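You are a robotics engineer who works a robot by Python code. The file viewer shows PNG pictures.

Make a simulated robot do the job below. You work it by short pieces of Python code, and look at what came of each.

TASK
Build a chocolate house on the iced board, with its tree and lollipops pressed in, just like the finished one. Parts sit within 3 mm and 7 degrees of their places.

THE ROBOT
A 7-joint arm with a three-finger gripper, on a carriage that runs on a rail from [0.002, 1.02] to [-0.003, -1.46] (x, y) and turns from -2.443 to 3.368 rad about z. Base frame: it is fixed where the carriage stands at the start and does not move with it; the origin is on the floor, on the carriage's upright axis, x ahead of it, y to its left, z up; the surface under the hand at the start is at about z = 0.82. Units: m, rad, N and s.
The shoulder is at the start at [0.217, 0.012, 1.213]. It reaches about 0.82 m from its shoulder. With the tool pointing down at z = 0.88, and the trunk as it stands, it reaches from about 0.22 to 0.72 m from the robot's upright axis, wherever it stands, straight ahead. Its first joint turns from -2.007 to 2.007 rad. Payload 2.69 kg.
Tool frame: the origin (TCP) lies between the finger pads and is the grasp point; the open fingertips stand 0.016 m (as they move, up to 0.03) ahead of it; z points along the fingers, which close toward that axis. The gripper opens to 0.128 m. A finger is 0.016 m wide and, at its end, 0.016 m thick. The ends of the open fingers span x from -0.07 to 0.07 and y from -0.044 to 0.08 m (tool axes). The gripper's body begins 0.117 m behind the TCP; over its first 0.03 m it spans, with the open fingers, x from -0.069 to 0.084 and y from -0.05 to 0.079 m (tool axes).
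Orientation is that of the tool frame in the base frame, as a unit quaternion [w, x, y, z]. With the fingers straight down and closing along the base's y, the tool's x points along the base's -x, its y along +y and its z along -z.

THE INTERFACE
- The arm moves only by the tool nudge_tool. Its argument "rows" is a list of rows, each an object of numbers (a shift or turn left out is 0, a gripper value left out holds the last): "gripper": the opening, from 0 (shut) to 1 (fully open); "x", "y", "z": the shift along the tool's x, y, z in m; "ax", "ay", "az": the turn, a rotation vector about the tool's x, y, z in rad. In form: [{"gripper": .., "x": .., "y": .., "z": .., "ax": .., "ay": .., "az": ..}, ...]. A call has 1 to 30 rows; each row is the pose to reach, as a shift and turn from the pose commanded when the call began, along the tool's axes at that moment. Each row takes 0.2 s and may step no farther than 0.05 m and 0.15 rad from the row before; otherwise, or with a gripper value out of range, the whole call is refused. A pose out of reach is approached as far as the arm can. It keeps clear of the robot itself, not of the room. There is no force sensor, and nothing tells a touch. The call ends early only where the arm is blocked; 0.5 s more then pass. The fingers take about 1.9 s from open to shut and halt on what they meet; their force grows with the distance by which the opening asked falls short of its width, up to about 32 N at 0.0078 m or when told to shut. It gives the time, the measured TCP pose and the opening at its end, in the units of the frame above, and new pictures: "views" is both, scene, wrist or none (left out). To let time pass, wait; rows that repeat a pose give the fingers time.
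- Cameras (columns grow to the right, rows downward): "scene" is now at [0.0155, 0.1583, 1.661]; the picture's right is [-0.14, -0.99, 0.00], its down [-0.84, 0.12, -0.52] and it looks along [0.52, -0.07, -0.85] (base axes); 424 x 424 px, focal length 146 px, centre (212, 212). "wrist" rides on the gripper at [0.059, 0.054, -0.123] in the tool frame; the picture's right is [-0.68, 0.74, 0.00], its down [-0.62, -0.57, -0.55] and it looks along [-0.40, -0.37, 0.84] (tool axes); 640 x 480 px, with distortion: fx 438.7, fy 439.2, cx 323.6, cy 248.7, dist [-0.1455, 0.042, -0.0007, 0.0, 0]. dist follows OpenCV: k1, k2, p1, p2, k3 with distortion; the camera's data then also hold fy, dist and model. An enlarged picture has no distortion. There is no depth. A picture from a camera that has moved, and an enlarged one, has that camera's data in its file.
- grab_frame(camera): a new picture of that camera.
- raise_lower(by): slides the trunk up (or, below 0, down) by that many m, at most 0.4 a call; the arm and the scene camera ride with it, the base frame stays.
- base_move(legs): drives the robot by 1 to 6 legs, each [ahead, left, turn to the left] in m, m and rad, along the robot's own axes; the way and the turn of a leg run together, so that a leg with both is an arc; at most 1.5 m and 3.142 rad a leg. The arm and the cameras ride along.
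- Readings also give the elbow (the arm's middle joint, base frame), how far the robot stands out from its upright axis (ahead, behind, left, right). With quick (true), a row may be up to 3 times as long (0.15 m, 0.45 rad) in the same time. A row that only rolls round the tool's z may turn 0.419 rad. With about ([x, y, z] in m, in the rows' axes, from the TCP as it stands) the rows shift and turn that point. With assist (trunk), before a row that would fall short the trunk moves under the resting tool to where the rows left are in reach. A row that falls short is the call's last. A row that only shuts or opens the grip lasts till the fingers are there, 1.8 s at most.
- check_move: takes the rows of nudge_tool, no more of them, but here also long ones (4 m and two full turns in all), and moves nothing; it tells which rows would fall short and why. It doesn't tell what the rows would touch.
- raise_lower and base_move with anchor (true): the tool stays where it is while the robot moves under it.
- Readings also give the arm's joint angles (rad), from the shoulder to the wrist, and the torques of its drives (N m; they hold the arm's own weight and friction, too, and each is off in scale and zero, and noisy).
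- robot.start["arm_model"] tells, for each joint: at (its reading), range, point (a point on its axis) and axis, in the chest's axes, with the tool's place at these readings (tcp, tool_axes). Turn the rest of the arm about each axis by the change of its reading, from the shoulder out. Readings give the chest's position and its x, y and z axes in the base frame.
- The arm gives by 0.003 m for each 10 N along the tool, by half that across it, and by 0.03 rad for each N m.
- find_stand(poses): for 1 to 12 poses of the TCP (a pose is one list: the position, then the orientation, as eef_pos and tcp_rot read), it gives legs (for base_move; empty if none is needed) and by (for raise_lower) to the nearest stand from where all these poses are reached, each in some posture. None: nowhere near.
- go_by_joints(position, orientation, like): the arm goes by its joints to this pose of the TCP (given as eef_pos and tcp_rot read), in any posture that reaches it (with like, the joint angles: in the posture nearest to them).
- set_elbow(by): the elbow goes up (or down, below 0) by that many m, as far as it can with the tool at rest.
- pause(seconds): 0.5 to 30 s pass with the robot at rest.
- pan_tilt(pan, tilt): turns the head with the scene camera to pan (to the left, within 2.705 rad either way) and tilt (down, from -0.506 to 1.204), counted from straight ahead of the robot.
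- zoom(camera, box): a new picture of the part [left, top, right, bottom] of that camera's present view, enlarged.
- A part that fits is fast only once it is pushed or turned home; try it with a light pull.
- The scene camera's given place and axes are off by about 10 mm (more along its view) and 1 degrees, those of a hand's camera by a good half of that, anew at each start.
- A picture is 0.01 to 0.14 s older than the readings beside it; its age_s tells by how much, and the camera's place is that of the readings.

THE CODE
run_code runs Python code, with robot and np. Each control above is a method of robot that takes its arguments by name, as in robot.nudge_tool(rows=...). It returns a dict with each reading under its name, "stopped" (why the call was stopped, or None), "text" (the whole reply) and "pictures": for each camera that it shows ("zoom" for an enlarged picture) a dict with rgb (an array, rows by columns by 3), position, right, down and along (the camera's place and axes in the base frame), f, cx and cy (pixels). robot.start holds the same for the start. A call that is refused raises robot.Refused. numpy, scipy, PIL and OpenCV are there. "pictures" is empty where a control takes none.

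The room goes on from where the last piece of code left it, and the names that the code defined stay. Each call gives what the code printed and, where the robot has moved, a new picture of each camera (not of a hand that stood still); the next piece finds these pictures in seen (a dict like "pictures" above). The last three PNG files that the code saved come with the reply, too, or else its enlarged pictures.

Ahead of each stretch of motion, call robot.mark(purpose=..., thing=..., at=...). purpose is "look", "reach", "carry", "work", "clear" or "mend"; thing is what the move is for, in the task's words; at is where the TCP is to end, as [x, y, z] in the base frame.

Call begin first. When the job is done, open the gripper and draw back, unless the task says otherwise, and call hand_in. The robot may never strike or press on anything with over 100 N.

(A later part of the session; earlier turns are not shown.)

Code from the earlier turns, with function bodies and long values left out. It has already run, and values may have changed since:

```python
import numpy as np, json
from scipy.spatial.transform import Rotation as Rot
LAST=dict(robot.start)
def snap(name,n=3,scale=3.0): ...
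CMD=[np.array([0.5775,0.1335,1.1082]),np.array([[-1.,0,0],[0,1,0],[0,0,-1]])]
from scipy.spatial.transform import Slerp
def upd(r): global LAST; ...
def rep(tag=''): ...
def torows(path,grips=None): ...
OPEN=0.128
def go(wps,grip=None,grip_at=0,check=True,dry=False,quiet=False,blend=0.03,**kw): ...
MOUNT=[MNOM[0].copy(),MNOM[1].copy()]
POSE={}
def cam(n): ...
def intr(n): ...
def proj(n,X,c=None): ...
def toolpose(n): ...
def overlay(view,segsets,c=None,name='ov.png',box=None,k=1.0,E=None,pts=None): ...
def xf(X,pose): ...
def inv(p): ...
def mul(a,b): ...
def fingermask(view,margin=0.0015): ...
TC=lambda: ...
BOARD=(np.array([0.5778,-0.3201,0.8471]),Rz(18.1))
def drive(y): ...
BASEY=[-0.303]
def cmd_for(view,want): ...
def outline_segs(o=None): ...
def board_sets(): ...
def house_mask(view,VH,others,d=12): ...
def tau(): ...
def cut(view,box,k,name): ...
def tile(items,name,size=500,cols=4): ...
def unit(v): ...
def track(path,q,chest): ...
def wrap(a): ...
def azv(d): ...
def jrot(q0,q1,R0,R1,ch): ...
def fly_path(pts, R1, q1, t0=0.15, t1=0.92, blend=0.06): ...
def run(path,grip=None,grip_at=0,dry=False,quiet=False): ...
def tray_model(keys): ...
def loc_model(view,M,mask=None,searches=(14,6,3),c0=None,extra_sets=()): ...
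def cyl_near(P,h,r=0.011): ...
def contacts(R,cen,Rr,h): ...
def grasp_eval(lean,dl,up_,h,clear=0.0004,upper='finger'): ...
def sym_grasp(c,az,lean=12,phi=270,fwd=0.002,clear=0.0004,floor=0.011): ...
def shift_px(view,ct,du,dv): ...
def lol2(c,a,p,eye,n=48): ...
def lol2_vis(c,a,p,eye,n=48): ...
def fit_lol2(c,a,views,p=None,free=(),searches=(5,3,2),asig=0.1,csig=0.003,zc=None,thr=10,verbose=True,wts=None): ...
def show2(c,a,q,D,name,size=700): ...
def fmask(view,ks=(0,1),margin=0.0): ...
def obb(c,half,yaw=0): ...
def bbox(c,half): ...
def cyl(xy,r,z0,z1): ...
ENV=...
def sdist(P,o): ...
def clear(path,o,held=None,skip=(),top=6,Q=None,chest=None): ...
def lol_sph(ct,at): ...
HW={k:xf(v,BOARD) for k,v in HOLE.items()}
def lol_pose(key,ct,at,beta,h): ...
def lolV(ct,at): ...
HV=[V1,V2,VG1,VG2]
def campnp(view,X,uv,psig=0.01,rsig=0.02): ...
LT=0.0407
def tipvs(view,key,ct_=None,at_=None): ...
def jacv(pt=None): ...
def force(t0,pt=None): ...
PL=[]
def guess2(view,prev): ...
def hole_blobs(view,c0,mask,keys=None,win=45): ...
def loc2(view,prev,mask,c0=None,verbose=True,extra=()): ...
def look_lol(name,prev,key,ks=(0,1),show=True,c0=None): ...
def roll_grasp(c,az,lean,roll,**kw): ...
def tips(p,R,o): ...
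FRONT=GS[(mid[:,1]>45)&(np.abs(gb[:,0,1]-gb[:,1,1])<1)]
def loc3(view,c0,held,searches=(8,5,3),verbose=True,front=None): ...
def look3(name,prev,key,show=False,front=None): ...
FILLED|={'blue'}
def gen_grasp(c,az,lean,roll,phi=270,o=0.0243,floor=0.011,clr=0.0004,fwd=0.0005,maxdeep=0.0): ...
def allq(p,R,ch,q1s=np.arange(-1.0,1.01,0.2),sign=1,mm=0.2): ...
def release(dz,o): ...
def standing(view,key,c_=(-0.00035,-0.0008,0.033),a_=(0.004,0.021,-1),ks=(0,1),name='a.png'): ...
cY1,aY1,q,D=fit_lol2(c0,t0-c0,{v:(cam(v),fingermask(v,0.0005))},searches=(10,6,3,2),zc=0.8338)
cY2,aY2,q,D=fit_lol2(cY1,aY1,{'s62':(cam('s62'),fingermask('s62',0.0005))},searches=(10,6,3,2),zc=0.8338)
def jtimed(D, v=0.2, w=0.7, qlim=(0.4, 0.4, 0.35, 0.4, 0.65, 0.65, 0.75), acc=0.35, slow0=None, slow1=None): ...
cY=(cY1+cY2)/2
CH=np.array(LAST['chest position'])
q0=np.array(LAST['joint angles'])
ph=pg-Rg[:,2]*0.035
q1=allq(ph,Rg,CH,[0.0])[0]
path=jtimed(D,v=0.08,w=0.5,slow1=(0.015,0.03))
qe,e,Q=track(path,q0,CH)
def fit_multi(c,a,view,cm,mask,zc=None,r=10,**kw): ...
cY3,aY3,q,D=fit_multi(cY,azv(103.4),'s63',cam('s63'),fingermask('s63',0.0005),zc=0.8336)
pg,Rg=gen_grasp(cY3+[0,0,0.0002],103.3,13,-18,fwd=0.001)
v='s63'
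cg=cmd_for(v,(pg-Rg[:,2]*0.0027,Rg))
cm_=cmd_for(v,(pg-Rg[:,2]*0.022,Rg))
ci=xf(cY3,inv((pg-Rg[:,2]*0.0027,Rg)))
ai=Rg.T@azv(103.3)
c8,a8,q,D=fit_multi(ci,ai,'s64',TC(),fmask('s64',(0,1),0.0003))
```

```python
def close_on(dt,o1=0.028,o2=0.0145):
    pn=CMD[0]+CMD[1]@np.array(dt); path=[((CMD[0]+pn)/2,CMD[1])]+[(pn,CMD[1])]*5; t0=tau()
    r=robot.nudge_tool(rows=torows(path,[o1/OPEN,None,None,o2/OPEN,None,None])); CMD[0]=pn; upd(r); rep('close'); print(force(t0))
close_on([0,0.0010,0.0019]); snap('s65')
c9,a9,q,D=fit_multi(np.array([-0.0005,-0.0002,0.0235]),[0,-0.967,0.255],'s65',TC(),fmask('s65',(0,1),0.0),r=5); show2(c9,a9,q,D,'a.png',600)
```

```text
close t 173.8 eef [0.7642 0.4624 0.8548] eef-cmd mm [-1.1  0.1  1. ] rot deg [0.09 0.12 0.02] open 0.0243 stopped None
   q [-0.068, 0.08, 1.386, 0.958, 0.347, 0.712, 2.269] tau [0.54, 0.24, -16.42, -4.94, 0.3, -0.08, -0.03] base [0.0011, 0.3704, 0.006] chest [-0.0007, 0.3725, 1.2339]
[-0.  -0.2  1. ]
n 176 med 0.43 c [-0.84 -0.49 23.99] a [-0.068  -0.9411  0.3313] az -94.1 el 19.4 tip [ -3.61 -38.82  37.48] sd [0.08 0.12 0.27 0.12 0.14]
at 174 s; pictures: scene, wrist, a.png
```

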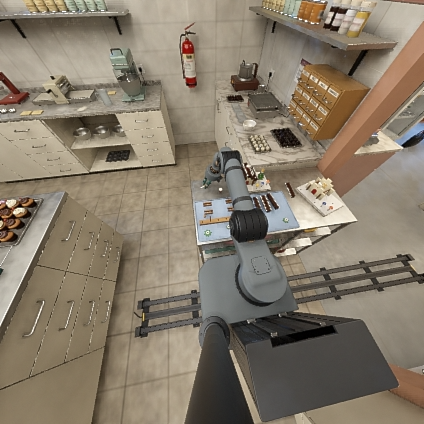

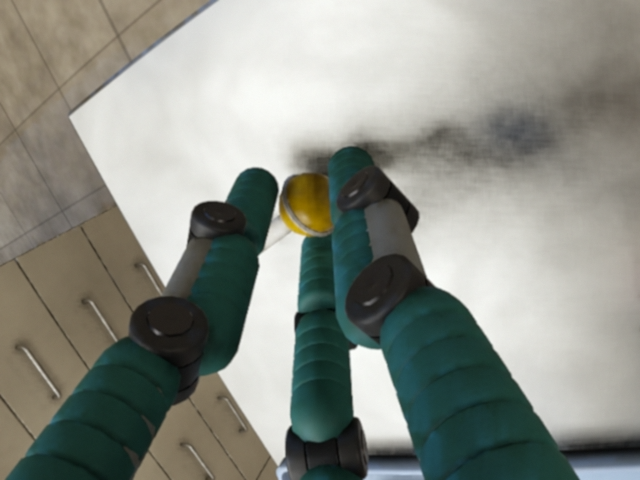

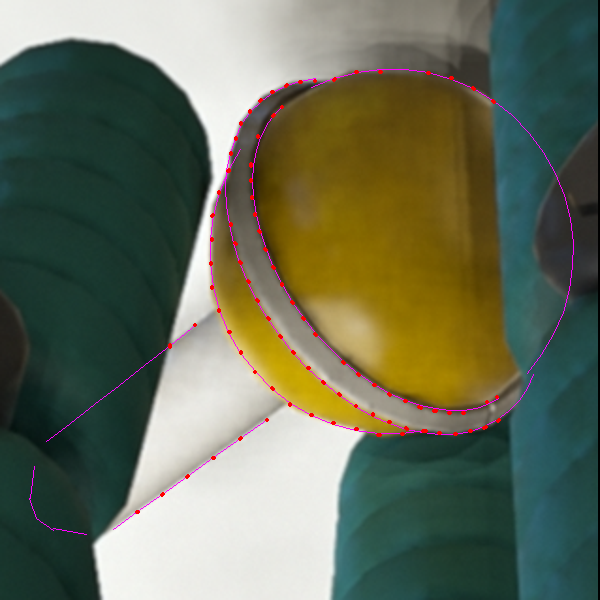

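```python
ct=np.array([-0.0003,0.0,0.0227]); at=unit([-0.066,-0.941,0.333]); del ENV['yellow']; H=lol_sph(ct,at)
CH=np.array(LAST['chest position']); q0=np.array(LAST['joint angles'])
YB=-0.20; dy=YB-CH[1]; ch2=CH+[0,dy,0]
p1,R1=lol_pose('yellow',ct,at,100,0.005); q1=allq(p1,R1,ch2,[-0.3])[0]; print(p1,q1); clear([(p1-[0,0,0.012],R1)],0.036)
fr=0.52; qm=q0+(q1-q0)*fr; Rm=jrot(q0,q1,CMD[1],R1,CH)(fr); p0=CMD[0].copy()
pm=np.array([0.525,0.43,0.975])
D=fly_path([(*(p0+[-0.02,-0.005,0.085]),0.06),pm],Rm,qm,t0=0.1,t1=1.0)
path=jtimed(D,v=0.2,w=0.72,slow0=(0.015,0.04))
run(path,dry=True); qe,e,Q=track(path,q0,CH); clear(path,0.0244,H,Q=Q,chest=CH,top=8); clear(path[5:],0.0244,H,top=4)
clear([(pm+[0,y,0],Rm) for y in np.linspace(0,dy,40)],0.0244,H)
```

```text
[ 0.4848 -0.2336  0.9   ] [-0.3    -0.365   1.4665  1.814  -1.5208  1.3814 -1.7596]
  clear: hand-blue 10 (row 0, z22), hand-board 12 (row 0, z22), hand-blue_s 19 (row 0, z22), hand-walls 27 (row 0, z22), hand-gab1 33 (row 0, z22), hand-table 36 (row 0, z22)
27 rows; every row is in reach | my ik err 0.0 end q [ 0.02 -0.43  1.06  1.3  -0.73  1.64 -0.14] min|q6| 0.7 margin 0.73 max step [0.02 0.03 0.05 0.07 0.11 0.11 0.13]
  clear: held-tray -2 (row 0, z23), hand-tray -1 (row 0, z21), held-table 3 (row 0, z23), hand-table 4 (row 0, z21), held-rimy 59 (row 0, z35), hand-trunk 67 (row 26, z21), hand-chim 68 (row 0, z-42), hand-fin 76 (row 0, z-185)
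  clear: held-tray 59 (row 0, z23), hand-tray 62 (row 0, z21), held-table 64 (row 0, z23), hand-table 66 (row 0, z21)
  clear: hand-fin 55 (row 19, z-150), hand-trunk 67 (row 0, z21), hand-red 74 (row 11, z21), held-red 76 (row 10, z23), held-trunk 79 (row 0, z23), held-gab2 90 (row 39, z35)
at 174 s; pictures: scene, wrist
```

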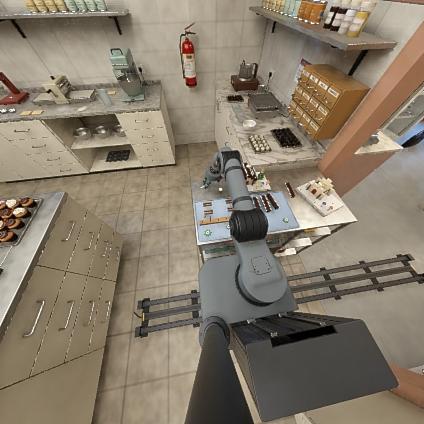

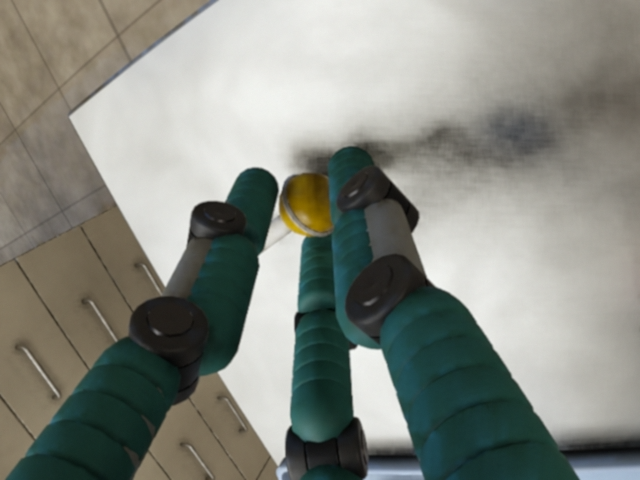

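```python
ENV['tray']=obb((0.487,0.244,0.825),(0.15,0.324,0.0028)); ENV['rimy']=obb((0.487,0.571,0.829),(0.15,0.004,0.006)); ENV['rimx']=obb((0.636,0.244,0.829),(0.004,0.324,0.006)); ENV['rim-y']=obb((0.487,-0.078,0.829),(0.15,0.004,0.006))
pe,_=lol_pose('yellow',ct,at,100,-0.0075)
robot.mark(purpose='carry',thing='yellow lollipop',at=[round(float(x),4) for x in pe])
run(path); snap('s66'); drive(BASEY[0]+dy); snap('s67'); cut('s66',(0,0,2160,1620),0.6,'c.png'); cut('s67',(0,0,2160,1620),0.5,'b.png')
c2,a2,q,D=fit_lol2(c9,a9,{'s67':(TC(),fmask('s67',(0,1),0.0))},searches=(6,4,3,2)); show2(c2,a2,q,D,'a.png',400)
```

```text
run t 179.7 eef [0.5227 0.4295 0.976 ] eef-cmd mm [-2.3 -0.5  1. ] rot deg [ 0.14 -0.05  0.14] open 0.0243 stopped None
   q [0.0, -0.387, 1.044, 1.335, -0.723, 1.607, -0.136] tau [0.14, 0.7, -14.09, -3.8, -0.25, 0.82, -0.1] base [0.0011, 0.3704, 0.006] chest [-0.0007, 0.3722, 1.2339]
drive t 182.8 eef [ 0.5234 -0.1495  0.9761] eef-cmd mm [-2.3 -0.5  1.1] rot deg [ 0.27  0.01 -0.26] open 0.0243 stopped None
   q [0.0, -0.386, 1.044, 1.333, -0.721, 1.607, -0.136] tau [-0.24, -0.52, -14.32, -3.06, -0.19, 0.63, -0.04] base [-0.0002, -0.2036, -0.0] chest [-0.0009, -0.2029, 1.2336]
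n 162 med 0.45 c [-0.69 -0.08 23.38] a [-0.069  -0.9415  0.33  ] az -94.2 el 19.3 tip [ -3.5  -38.42  36.82] sd [0.11 0.16 0.34 0.15 0.18]
at 183 s; pictures: scene, wrist, c.png, b.png, a.png
```

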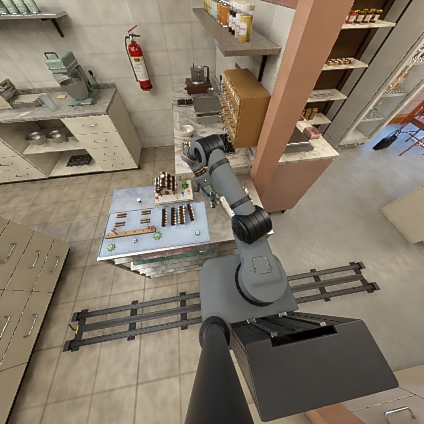

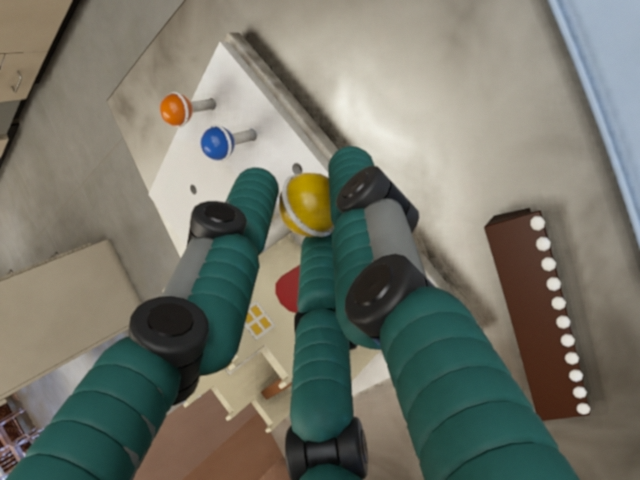

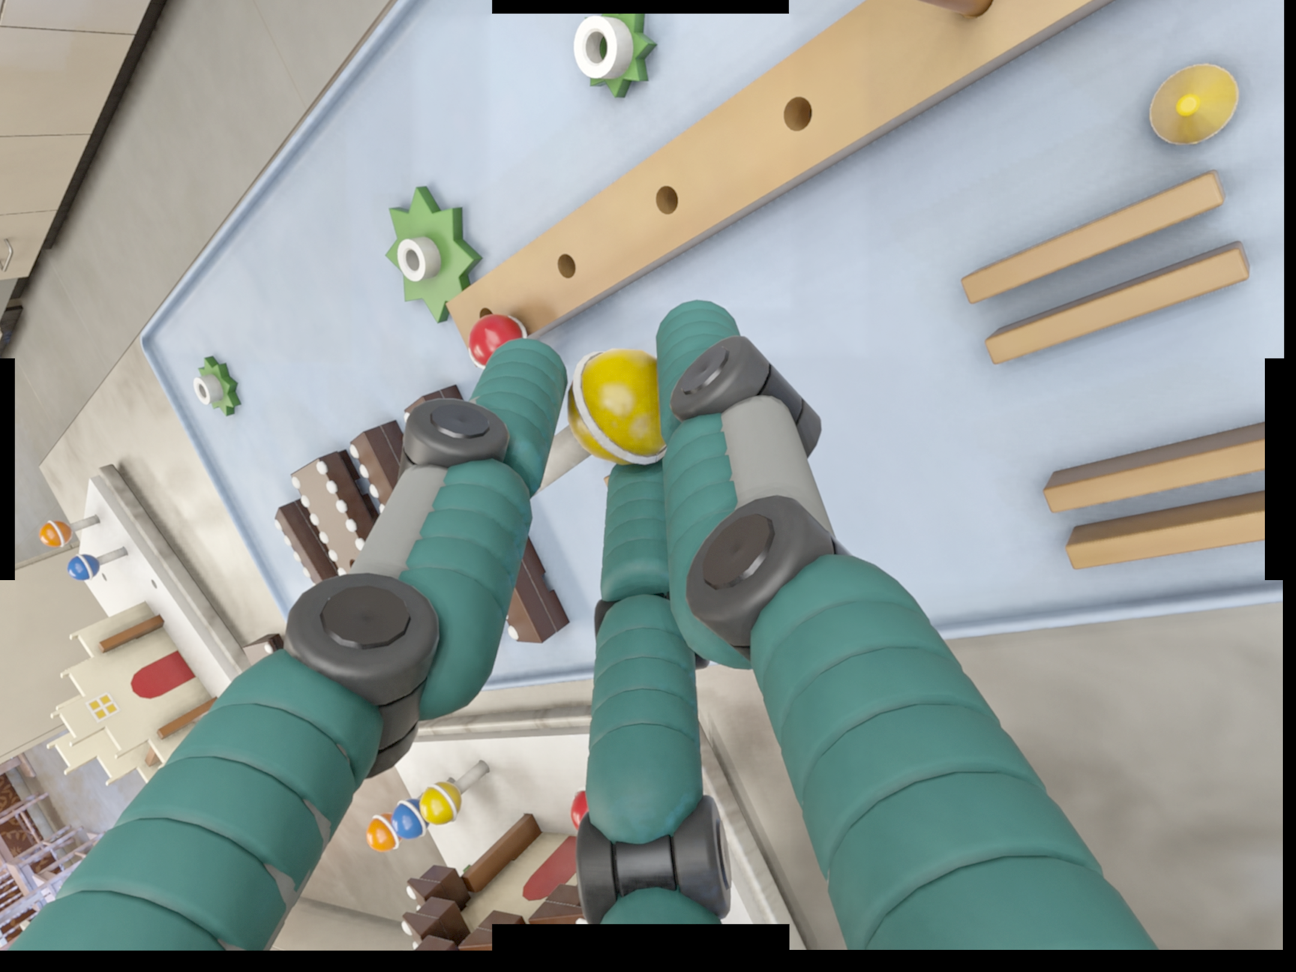

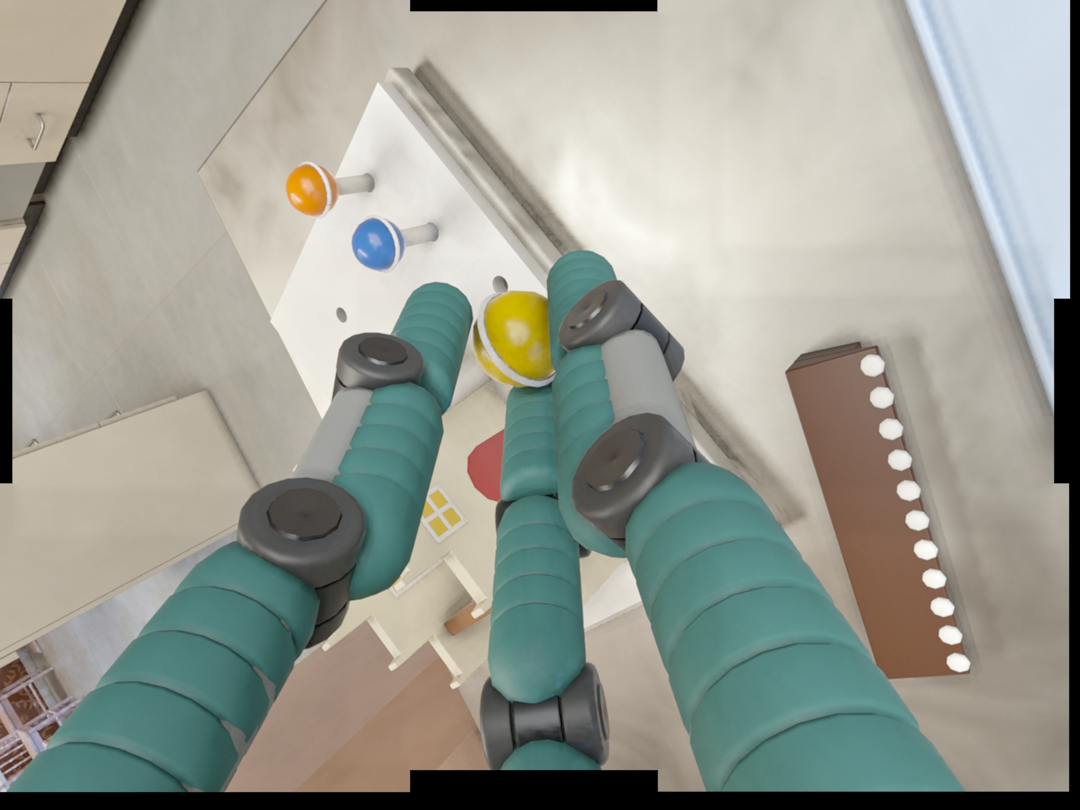

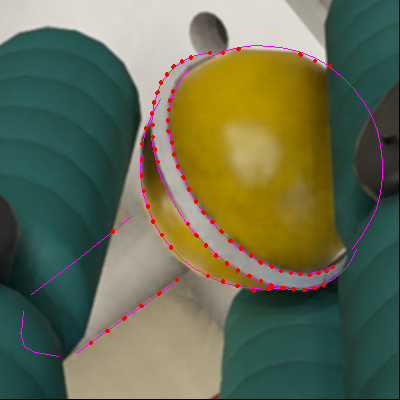

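```python
m=house_mask('s67',lolV(ct,at),HV+PL,d=10)
POSE.pop('s67',None); c0=campnp('s67',np.array([HW['yellow'],HW['tree'],xf(np.array([-0.1707,0.1086,0]),BOARD)]),np.array([(1000,568),(683,630),(757,165)],float),psig=0.003,rsig=0.004)
E=loc2('s67',None,m,c0=c0)
t=toolpose('s67'); off=t[0]-CMD[0]+np.array([0.0017,-0.0022,0.0028]); rv=Rot.from_matrix(t[1]@CMD[1].T).as_rotvec()+np.radians([0.3,0.35,-0.2]); print(off,np.degrees(rv))
at=unit([-0.069,-0.938,0.339]); H=lol_sph(ct,at)
CH=np.array(LAST['chest position']); q0=np.array(LAST['joint angles'])
p1,R1=lol_pose('yellow',ct,at,100,0.006); q1=allq(p1,R1,CH,[-0.2])[0]; R1c=Rot.from_rotvec(-rv).as_matrix()@R1
D=fly_path([(*(p1-off+[0,0.008,0.055]),0.05),p1-off],R1c,q1,t0=0.0,t1=0.8)
path=jtimed(D,v=0.2,w=0.72,slow1=(0.025,0.04))
run(path,dry=True); qe,e,Q=track(path,q0,CH); clear(path,0.0244,H,Q=Q,chest=CH,top=8)
```

```text
pnp [-0.1 -0.3  2.6] [ 0.12  0.08 -0.06] [-0.1  0.5  0.5 -0.3 -0.3 -0.3]
blobs 2 shift [ 0.7 -0.1 -0.1] res 0.4
loc n 145 med 0.06 inl 0.99 tool [ 0.5218 -0.1502  0.9776] -cmd [-3.85 -1.15  2.64] deg [ 0.26 -0.22 -0.05] vs readings [-1.6 -0.5  1.3] sd [0.3  0.18 0.4 ]
[-0.0022 -0.0034  0.0054] [ 0.5635  0.1328 -0.2508]
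26 rows; every row is in reach | my ik err 0.0 end q [-0.2  -0.53  1.48  1.75 -1.45  1.41 -1.82] min|q6| 1.41 margin 0.74 max step [0.01 0.01 0.03 0.04 0.05 0.02 0.1 ]
  clear: held-board 1 (row 25, z35), hand-blue 17 (row 25, z21), hand-board 23 (row 25, z21), held-blue 24 (row 25, z23), held-table 25 (row 25, z35), hand-blue_s 27 (row 25, z21), held-walls 30 (row 25, z23), hand-walls 31 (row 25, z21)
at 183 s; pictures: scene, wrist
```

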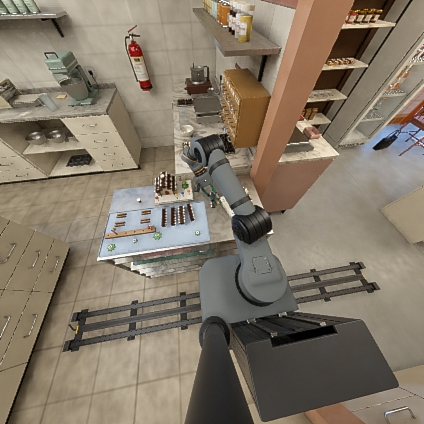

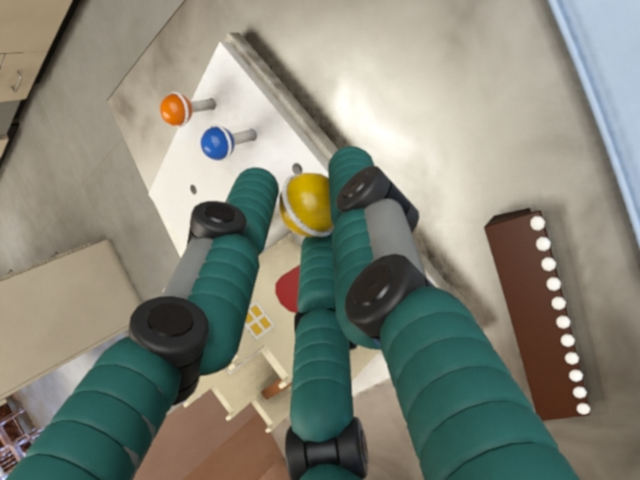

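```python
run(path); FILLED|={'yellow'}; snap('s68'); c0=mul((p1,R1),TC()); m=house_mask('s68',lolV(ct,at),HV+PL,d=6)
overlay('s68',[s for s,_ in board_sets()],c=c0,name='a.png',k=0.6)
c2,a2,q,D=fit_lol2(c9,a9,{'s68':(TC(),fmask('s68',(0,1),0.0))},searches=(6,4,3,2)); show2(c2,a2,q,D,'b.png',400)
```

```text
run t 189.0 eef [ 0.4841 -0.2291  0.8966] eef-cmd mm [-2.8  1.2  0.8] rot deg [ 0.37 -0.22 -0.35] open 0.0243 stopped None
   q [-0.213, -0.506, 1.478, 1.763, -1.454, 1.393, -1.796] tau [0.51, 0.21, -11.34, 0.83, 0.1, 1.56, -0.01] base [0.0007, -0.2026, 0.006] chest [-0.0003, -0.2018, 1.2337]
n 148 med 0.36 c [-1.13 -1.02 24.68] a [-0.0518 -0.9544  0.2939] az -93.1 el 17.1 tip [ -3.24 -39.9   36.65] sd [0.11 0.14 0.31 0.13 0.16]
at 189 s; pictures: scene, wrist, a.png, b.png
```

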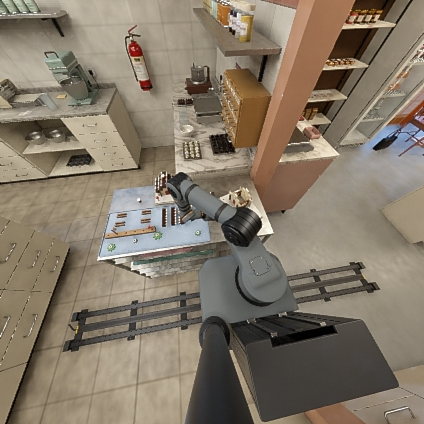

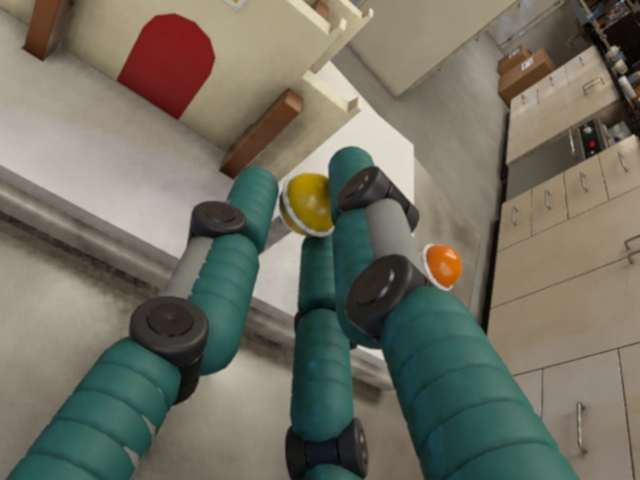

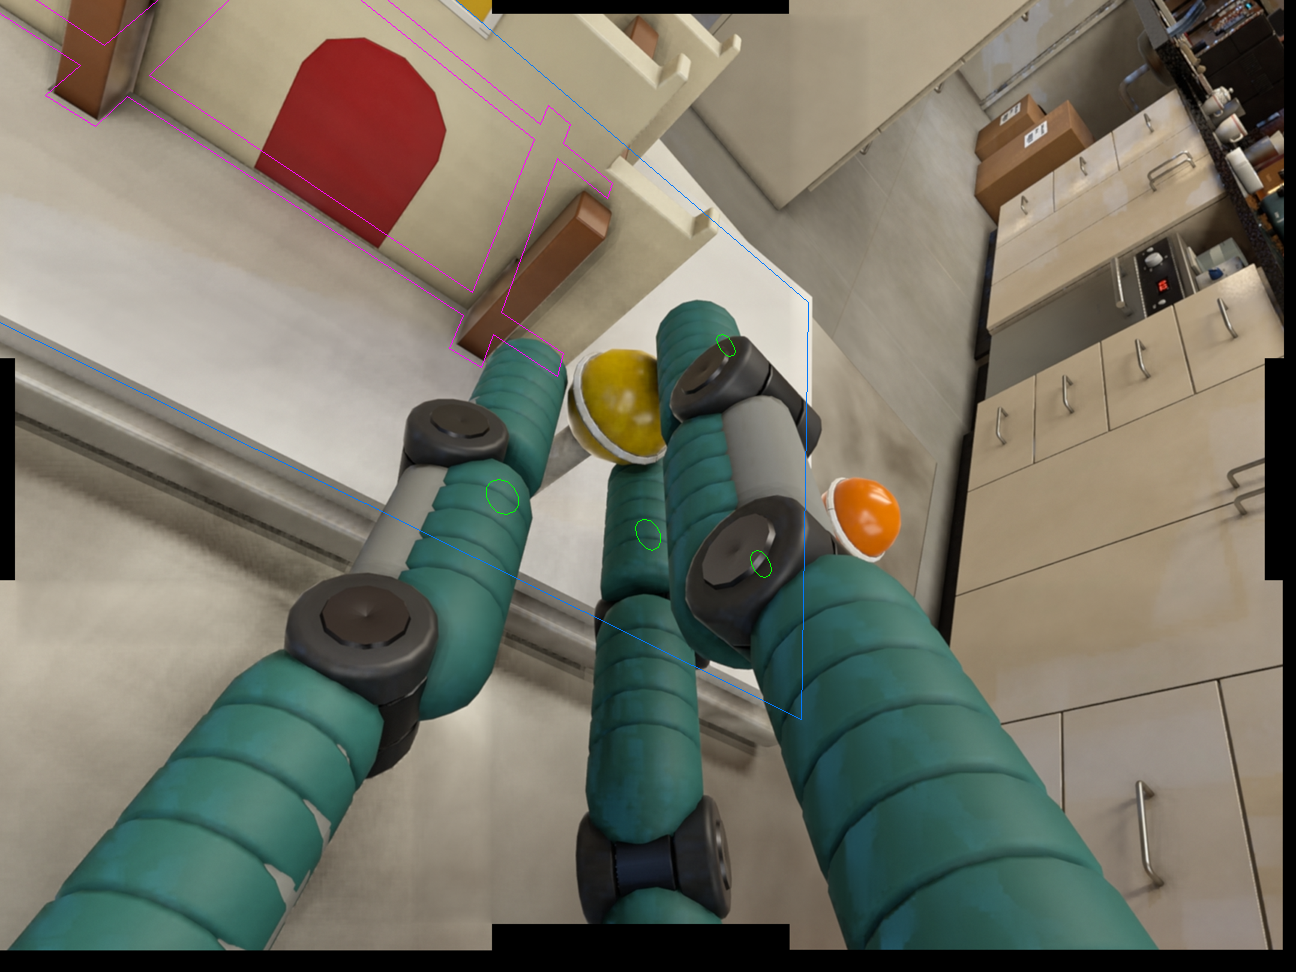

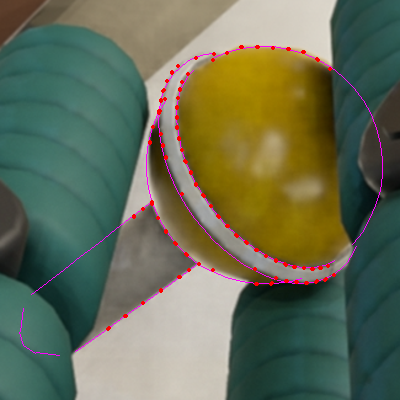

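```python
B=lambda x,y,z=0:xf(np.array([x,y,z])*1e-3,BOARD)
k=1/0.6
X=np.array([B(49.6,58.9),B(40.5,58.9),B(-40.5,58.9),B(-170.7,-72.3)]); uv=np.array([(51,90),(97,121),(455,344),(812,296)])*k
c0=campnp('s68',X,uv,psig=0.004,rsig=0.004)
FR2=np.r_[FRONT,np.array([[B(49.6,58.9),B(49.6,54)],[B(40.5,58.9),B(40.5,46.7)],[B(-40.5,58.9),B(-40.5,55)]])]
E=loc3('s68',c0,lolV(ct,at),searches=(10,6,3),front=FR2); d=tipvs('s68','yellow')
overlay('s68',[FR2,xf(outline_segs(),BOARD)],E=E,name='a.png',box=(0,0,1450,1300),k=1.0)
tile([('s68',130,170,80),('s68',790,580,80),('s68',1350,500,80)],'b.png',size=480,cols=3)
print(proj('s68',X))
```

```text
pnp [-0.1 -4.2  2.8] [ 0.23  0.1  -0.09] [-3.8 -0.   3.9  0.9  0.  -1.7  0.   1. ]
loc3 n 207 med 0.1 inl 1.0 -cmd [-2.61 -2.51  3.65] deg [ 0.62 -0.25 -0.37] sd [0.1  0.06 0.2 ]
tip-hole mm [-0.18  0.88  4.22] ball-hole [-0.45  0.84 44.91] tilt deg [0.4 0.1]
[[  79.093   149.7398]
 [ 163.2854  202.1144]
 [ 755.7605  570.6827]
 [1353.494   494.5945]]
at 189 s; pictures: a.png, b.png
```

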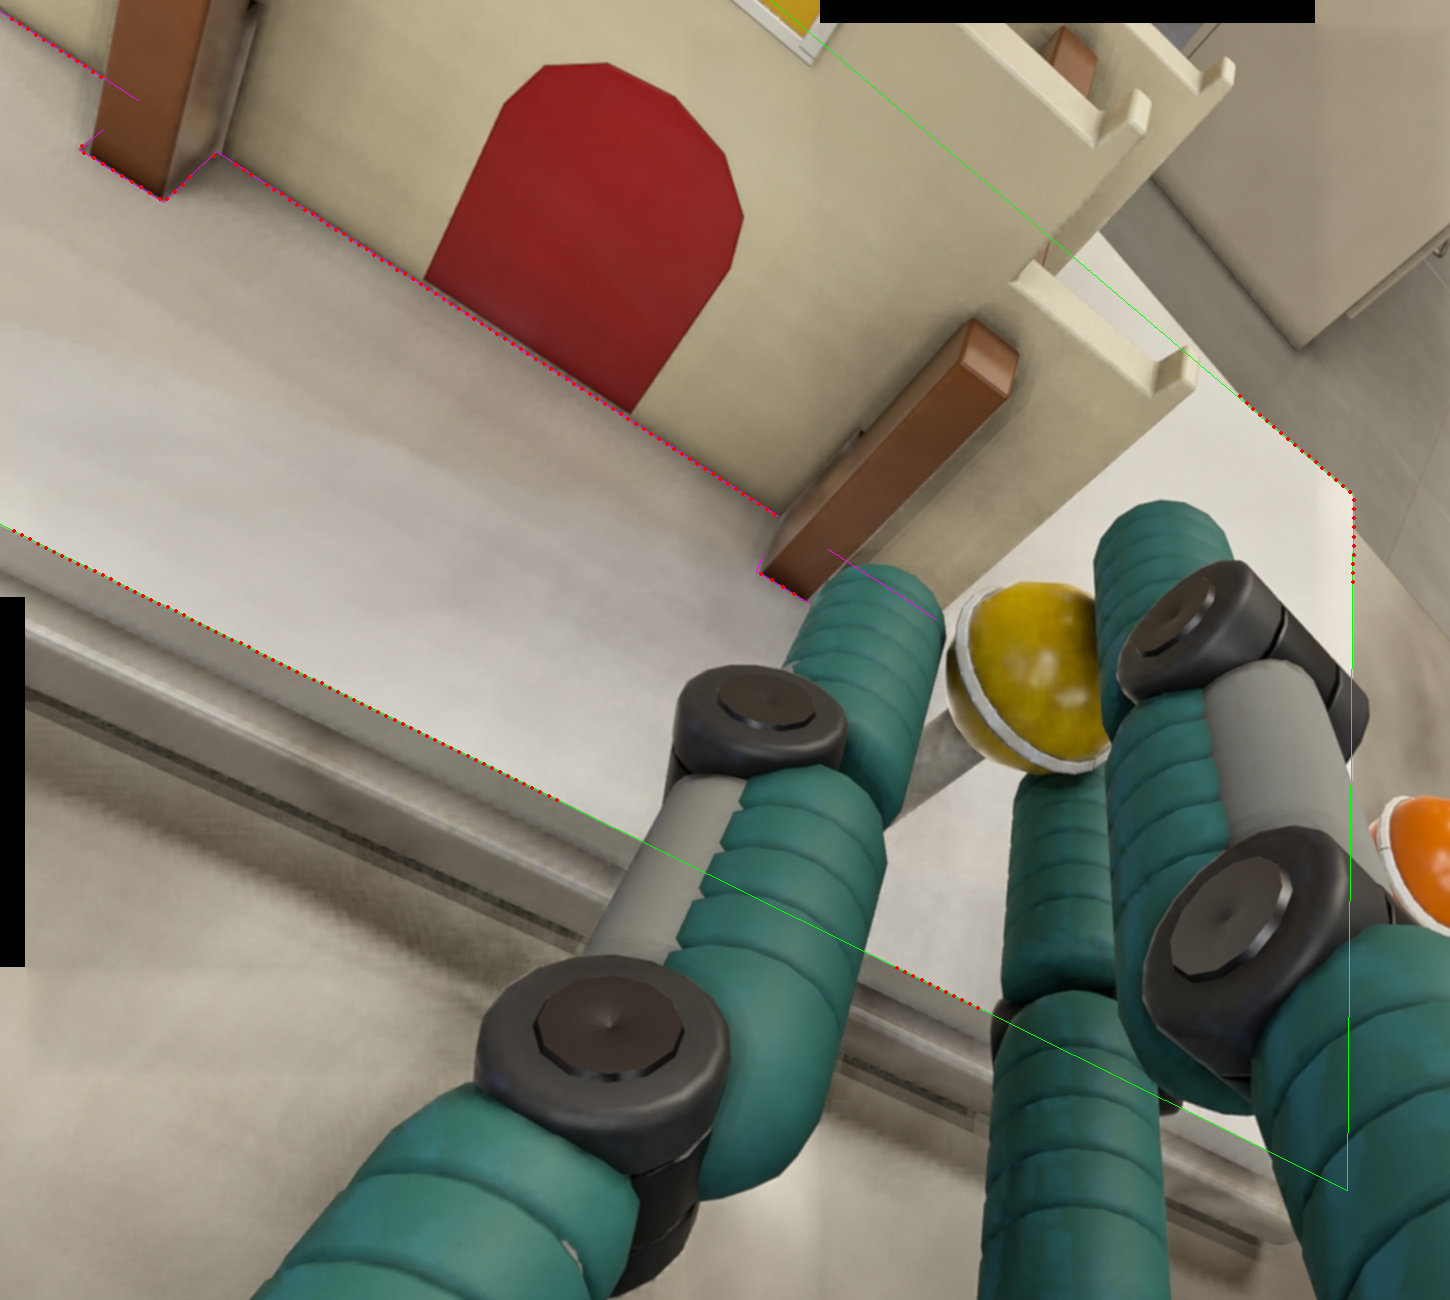

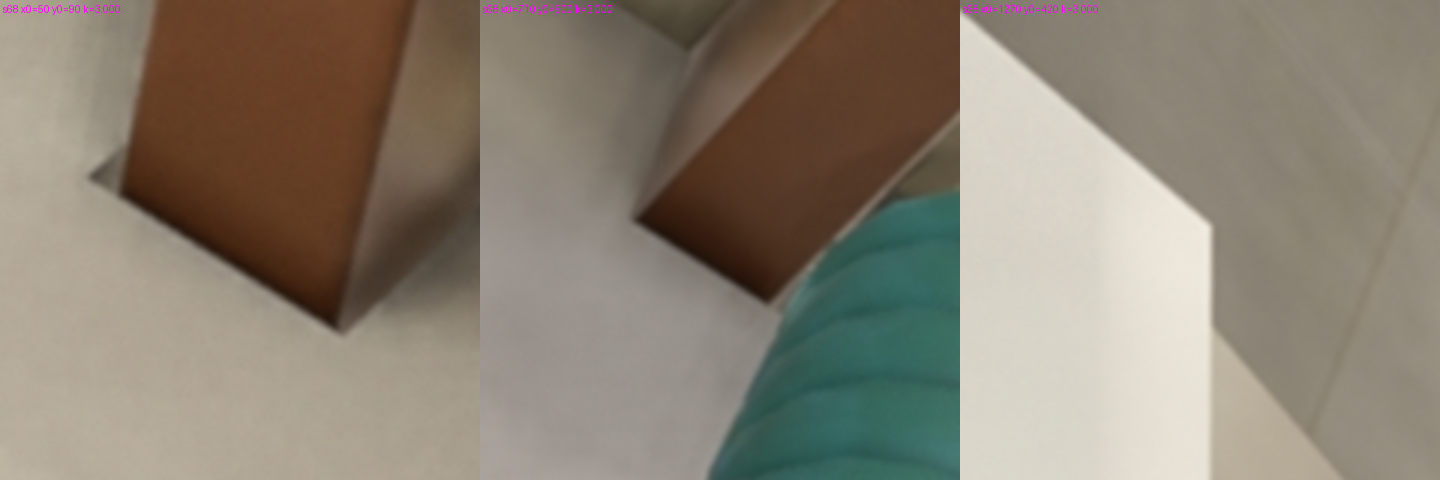

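```python
t=toolpose('s68'); cw=xf(c2,t)-HW['yellow']; aw=t[1]@a2; print(cw*1e3,np.degrees(aw[:2]),(cw+aw*LT)*1e3)
# seated reference (blue, same kind of view): tip read at
print(np.array([-0.34,-0.94])+np.radians([0.2,1.3])*40.7)
for w in('s65','s66','s67','s68'):
    c_,a_,q,D=fit_lol2(c9,a9,{w:(TC(),fmask(w,(0,1),0.0))},searches=(5,3,2),verbose=False); s=(c_[0]+0.0003)/(c_[0]-MOUNT[0][0]); c_=c_-(c_-MOUNT[0])*s
    print(w,np.round(c_*1e3,2),a_,np.round((xf(c_+a_*LT,t)-HW['yellow'])*1e3,2))
```

```text
[-0.9236 -0.7561 43.2196] [0.9457 2.9222] [-0.2518  1.3197  2.5781]
[-0.1979 -0.0165]
s65 [-0.3   0.1  22.44] [-0.0681 -0.941   0.3315] [-0.23  1.43  4.4 ]
s66 [-0.3  -0.04 22.3 ] [-0.0559 -0.952   0.3011] [0.04 2.97 4.35]
s67 [-0.3   0.32 22.27] [-0.068  -0.9424  0.3274] [-0.29  1.68  4.66]
s68 [-0.3  -0.12 22.32] [-0.0515 -0.9546  0.2932] [0.17 3.35 4.29]
at 189 s; pictures: none, as the robot has not moved
```

```python
ct=np.array([-0.0003,0.0,0.0224]); at=unit([-0.060,-0.947,0.315]); tau0=tau(); z0=CMD[0][2]
pB=CMD[0]+[-0.0001,-0.0017,-0.0098]
go([(np.r_[pB[:2],z0-0.002],CMD[1],0.0015),(pB,CMD[1])],v=0.012,slow1=(0.005,0.008)); F=force(tau0,ct); print(F)
if F[2]<3.5:
    robot.mark(purpose='work',thing='yellow lollipop',at=[round(float(x),4) for x in CMD[0]-[0,0,0.002]])
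    go([(np.r_[pB[:2],z0-0.0165],CMD[1])],v=0.01); print(force(tau0,ct))
def look4(name,prev,key,front):
    snap(name); c0=guess2(name,prev); E=loc3(name,c0,lolV(ct,at),searches=(16,9,5,3),front=front); d=tipvs(name,key)
    c2,a2,q,D=fit_lol2(ct,at,{name:(TC(),fmask(name,(0,1),0.0))},searches=(6,4,3,2)); t=toolpose(name); print('   fit world',np.round((xf(c2,t)-HW[key])*1e3,2),np.round(np.degrees((t[1]@a2)[:2]),2))
    show2(c2,a2,q,D,'b.png',400); overlay(name,[front,xf(outline_segs(),BOARD)],E=E,name='a.png',k=0.45)
    return d,c2,a2
d,c2,a2=look4('s69','s68','yellow',FR2)
```

```text
go t 190.3 eef [ 0.4851 -0.2314  0.8874] eef-cmd mm [-1.7  0.6  1.4] rot deg [ 0.36 -0.15 -0.26] open 0.0243 stopped None
   q [-0.215, -0.503, 1.513, 1.733, -1.457, 1.393, -1.791] tau [0.85, 0.06, -11.66, 1.1, 0.11, 1.36, 0.01] base [0.0007, -0.2026, 0.006] chest [-0.0003, -0.2017, 1.2337]
[ 0.  -0.2  0.1]
go t 191.2 eef [ 0.4837 -0.2309  0.8834] eef-cmd mm [-3.1  1.1  4.1] rot deg [-0.62 -0.32 -0.23] open 0.0238 stopped None
   q [-0.222, -0.497, 1.536, 1.709, -1.463, 1.414, -1.801] tau [0.24, 1.3, -7.9, -0.67, 0.92, -1.92, 0.04] base [0.0007, -0.2026, 0.006] chest [-0.001, -0.2011, 1.2335]
[ 3.9  0.6 16.1]
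loc3 n 225 med 0.1 inl 1.0 -cmd [-3.   -2.05  8.41] deg [-0.28 -0.45 -0.22] sd [0.09 0.06 0.15]
tip-hole mm [-0.3   0.26 -7.08] ball-hole [-0.91 -0.23 33.62] tilt deg [0.9 0.7]
n 145 med 0.38 c [-1.4  -1.16 25.24] a [-0.0567 -0.9532  0.2971] az -93.4 el 17.3 tip [ -3.71 -39.98  37.34] sd [0.1  0.14 0.3  0.15 0.18] 
   fit world [-1.49 -2.65 31.52] [0.89 1.78]
at 191 s; pictures: scene, wrist, b.png, a.png
```

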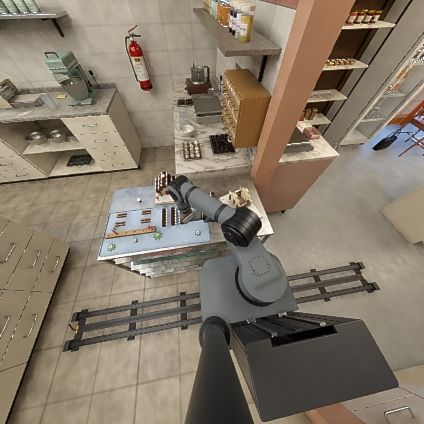

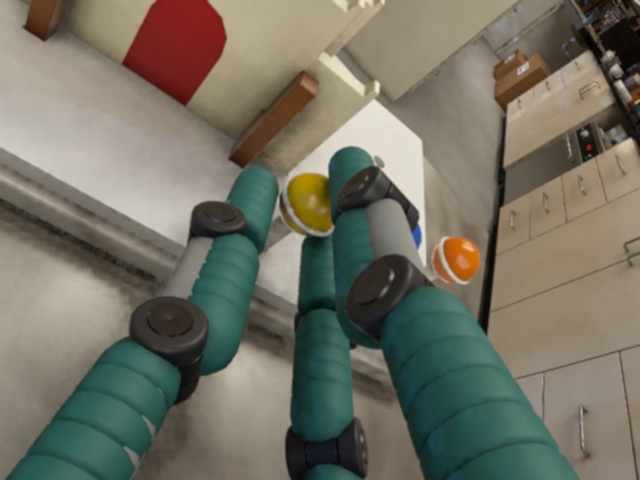

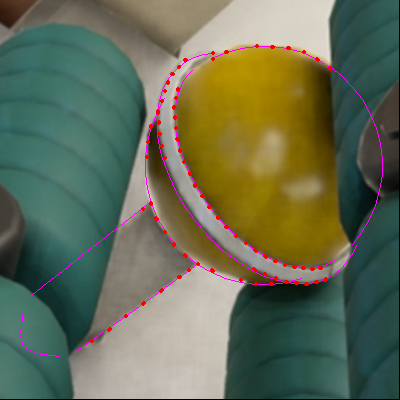

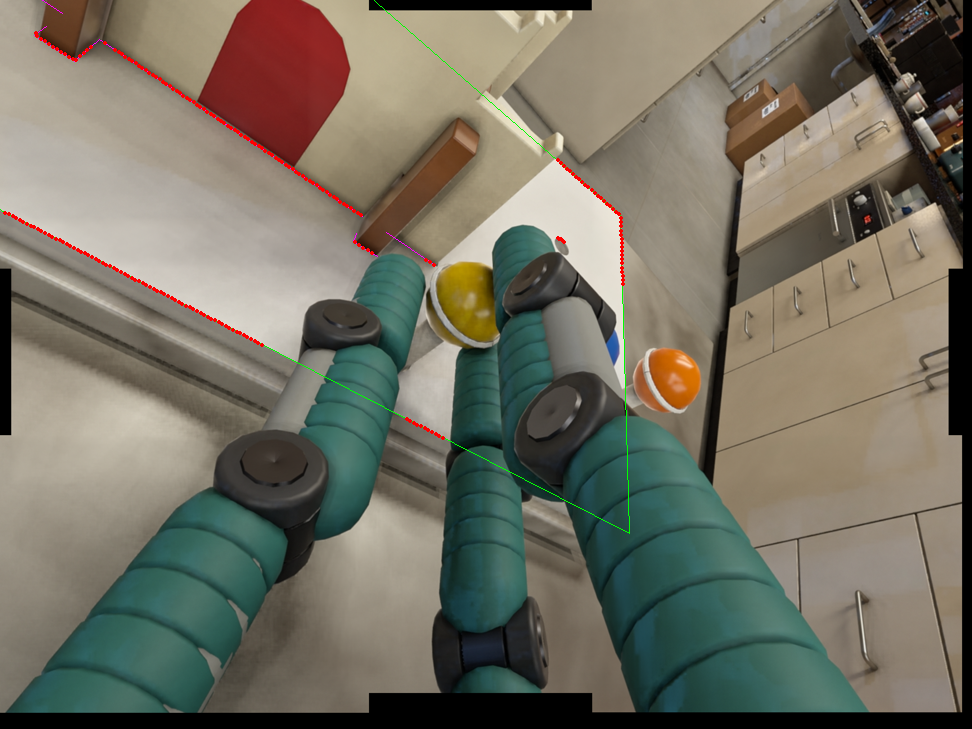

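```python
go([(CMD[0]+[0,0,0.0055],CMD[1])],v=0.01); print(force(tau0,ct),tau()-tau0)
d,c2,a2=look4('s70','s69','yellow',FR2)
```

```text
go t 192.4 eef [ 0.484  -0.2308  0.8838] eef-cmd mm [-2.8  1.2 -1. ] rot deg [-0.05 -0.18 -0.27] open 0.0238 stopped None
   q [-0.218, -0.501, 1.524, 1.721, -1.461, 1.401, -1.796] tau [0.48, 0.79, -11.22, 0.93, 0.31, 1.42, -0.05] base [0.0007, -0.2026, 0.006] chest [-0.0007, -0.2018, 1.2333]
[0.4 0.7 0.7] [-0.03  0.58  0.12  0.1   0.21 -0.14 -0.04]
loc3 n 229 med 0.1 inl 1.0 -cmd [-2.8  -1.92  3.22] deg [ 0.13 -0.3  -0.18] sd [0.09 0.05 0.15]
tip-hole mm [-0.2   0.74 -6.92] ball-hole [-0.71 -0.04 33.77] tilt deg [0.7 1.1]
n 141 med 0.43 c [-1.22 -1.08 24.67] a [-0.0606 -0.9499  0.3066] az -93.7 el 17.9 tip [ -3.69 -39.77  37.15] sd [0.1  0.13 0.28 0.14 0.16] 
   fit world [-1.22 -1.92 31.94] [0.6 1.6]
at 192 s; pictures: scene, wrist, b.png, a.png
```

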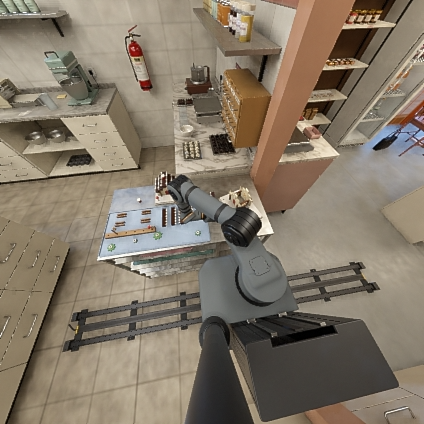

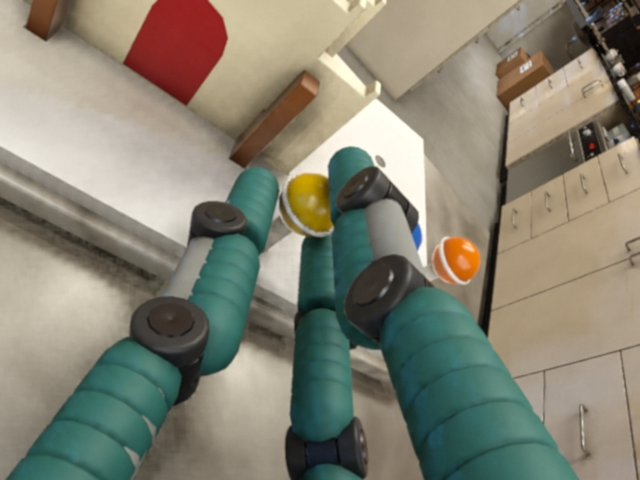

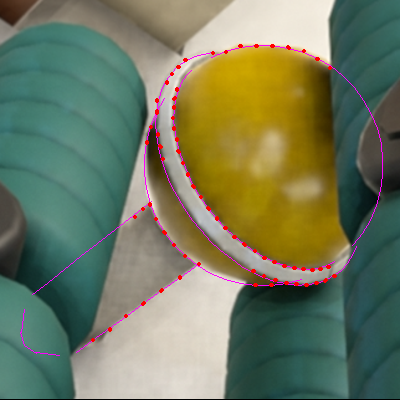

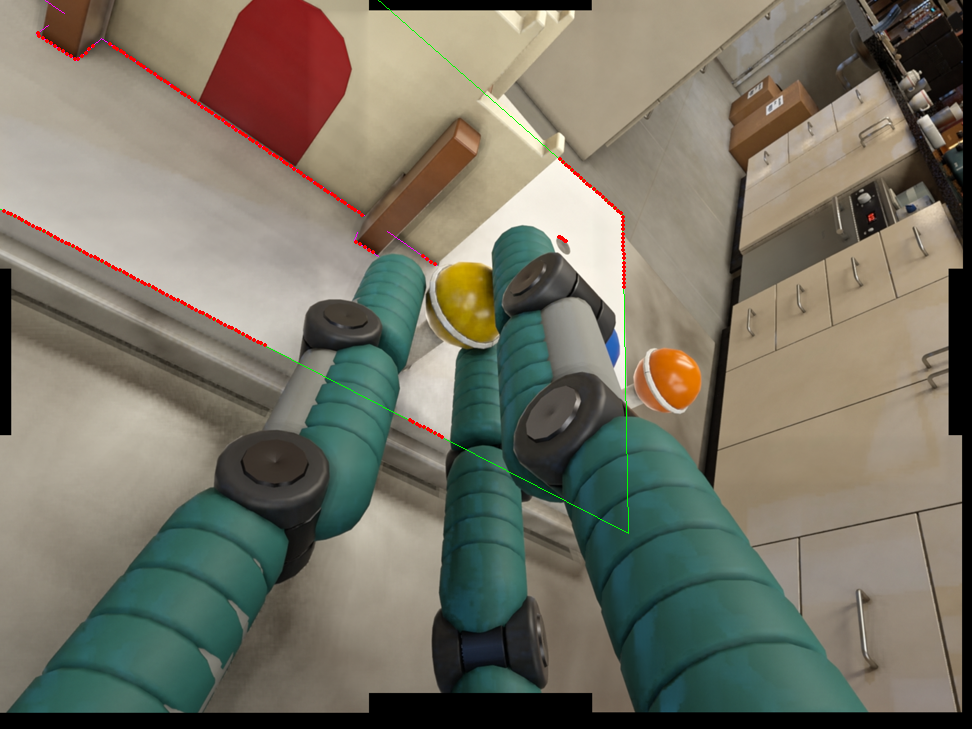

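```python
go([(CMD[0]+[0,0,0.0009],CMD[1])],v=0.005); print(force(tau0,ct),tau()-tau0)
d,c2,a2=look4('s71','s70','yellow',FR2); cut('s71',(700,400,1400,1000),0.5,'a.png'); cut('s71',(700,400,1400,1000),0.2,'b.png')
```

```text
go t 192.7 eef [ 0.484  -0.2308  0.8838] eef-cmd mm [-2.8  1.2 -1.9] rot deg [-0.05 -0.18 -0.27] open 0.0238 stopped None
   q [-0.218, -0.501, 1.524, 1.723, -1.461, 1.401, -1.796] tau [0.85, 0.55, -11.55, 1.06, 0.3, 1.47, -0.05] base [0.0007, -0.2026, 0.006] chest [-0.0007, -0.2019, 1.2334]
[0.2 0.4 0. ] [ 0.34  0.34 -0.21  0.23  0.2  -0.09 -0.04]
loc3 n 227 med 0.1 inl 1.0 -cmd [-2.79 -1.93  2.33] deg [ 0.15 -0.3  -0.19] sd [0.09 0.05 0.15]
tip-hole mm [-0.2   0.74 -6.92] ball-hole [-0.71 -0.05 33.77] tilt deg [0.7 1.1]
n 138 med 0.4 c [-1.29 -1.19 24.89] a [-0.0611 -0.9499  0.3065] az -93.7 el 17.8 tip [ -3.77 -39.88  37.38] sd [0.1  0.13 0.29 0.14 0.16] 
   fit world [-1.24 -2.11 31.75] [0.58 1.62]
at 193 s; pictures: scene, wrist, a.png, b.png
```

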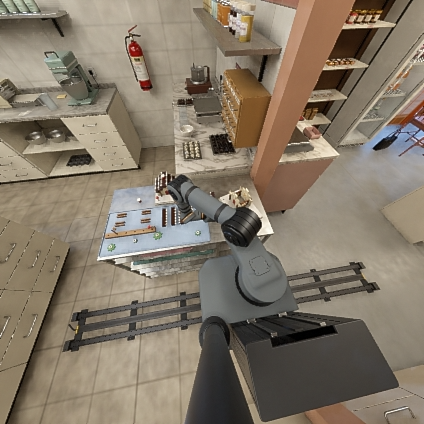

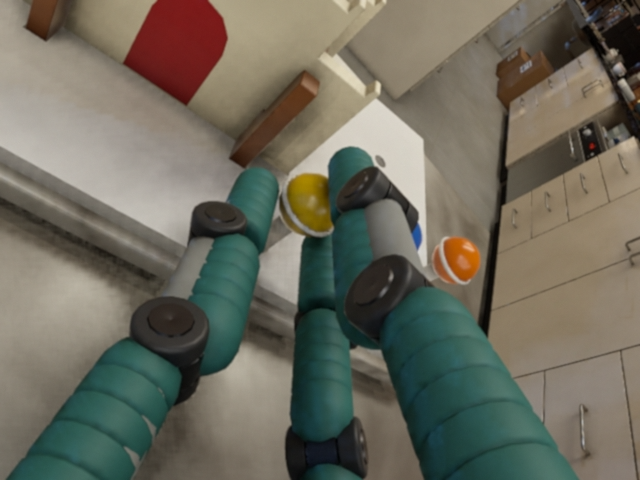

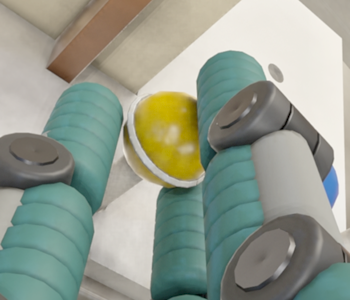

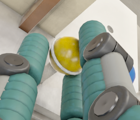

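```python
upd(robot.pause(seconds=0.5)); rep('pause'); print(force(tau0,ct),tau()-tau0)
d,c2,a2=look4('s72','s71','yellow',FR2); cut('s72',(700,400,1400,1000),0.5,'a.png'); cut('s72',(700,400,1400,1000),0.2,'b.png')
```

```text
pause t 193.2 eef [ 0.484  -0.2308  0.8838] eef-cmd mm [-2.8  1.2 -1.9] rot deg [-0.05 -0.18 -0.27] open 0.0238 stopped None
   q [-0.218, -0.501, 1.524, 1.723, -1.461, 1.4, -1.796] tau [0.75, 0.46, -11.32, 1.05, 0.28, 1.54, -0.05] base [0.0007, -0.2026, 0.006] chest [-0.0007, -0.2018, 1.2334]
[0.4 0.4 0. ] [ 0.24  0.25  0.02  0.22  0.18 -0.02 -0.04]
loc3 n 227 med 0.1 inl 1.0 -cmd [-2.81 -1.93  2.34] deg [ 0.16 -0.3  -0.19] sd [0.09 0.05 0.15]
tip-hole mm [-0.21  0.74 -6.91] ball-hole [-0.73 -0.05 33.78] tilt deg [0.7 1.1]
n 138 med 0.37 c [-1.27 -1.15 24.81] a [-0.0608 -0.9497  0.3072] az -93.7 el 17.9 tip [ -3.75 -39.83  37.32] sd [0.1  0.13 0.29 0.14 0.16] 
   fit world [-1.26 -2.04 31.82] [0.61 1.58]
at 193 s; pictures: scene, wrist, a.png, b.png
```

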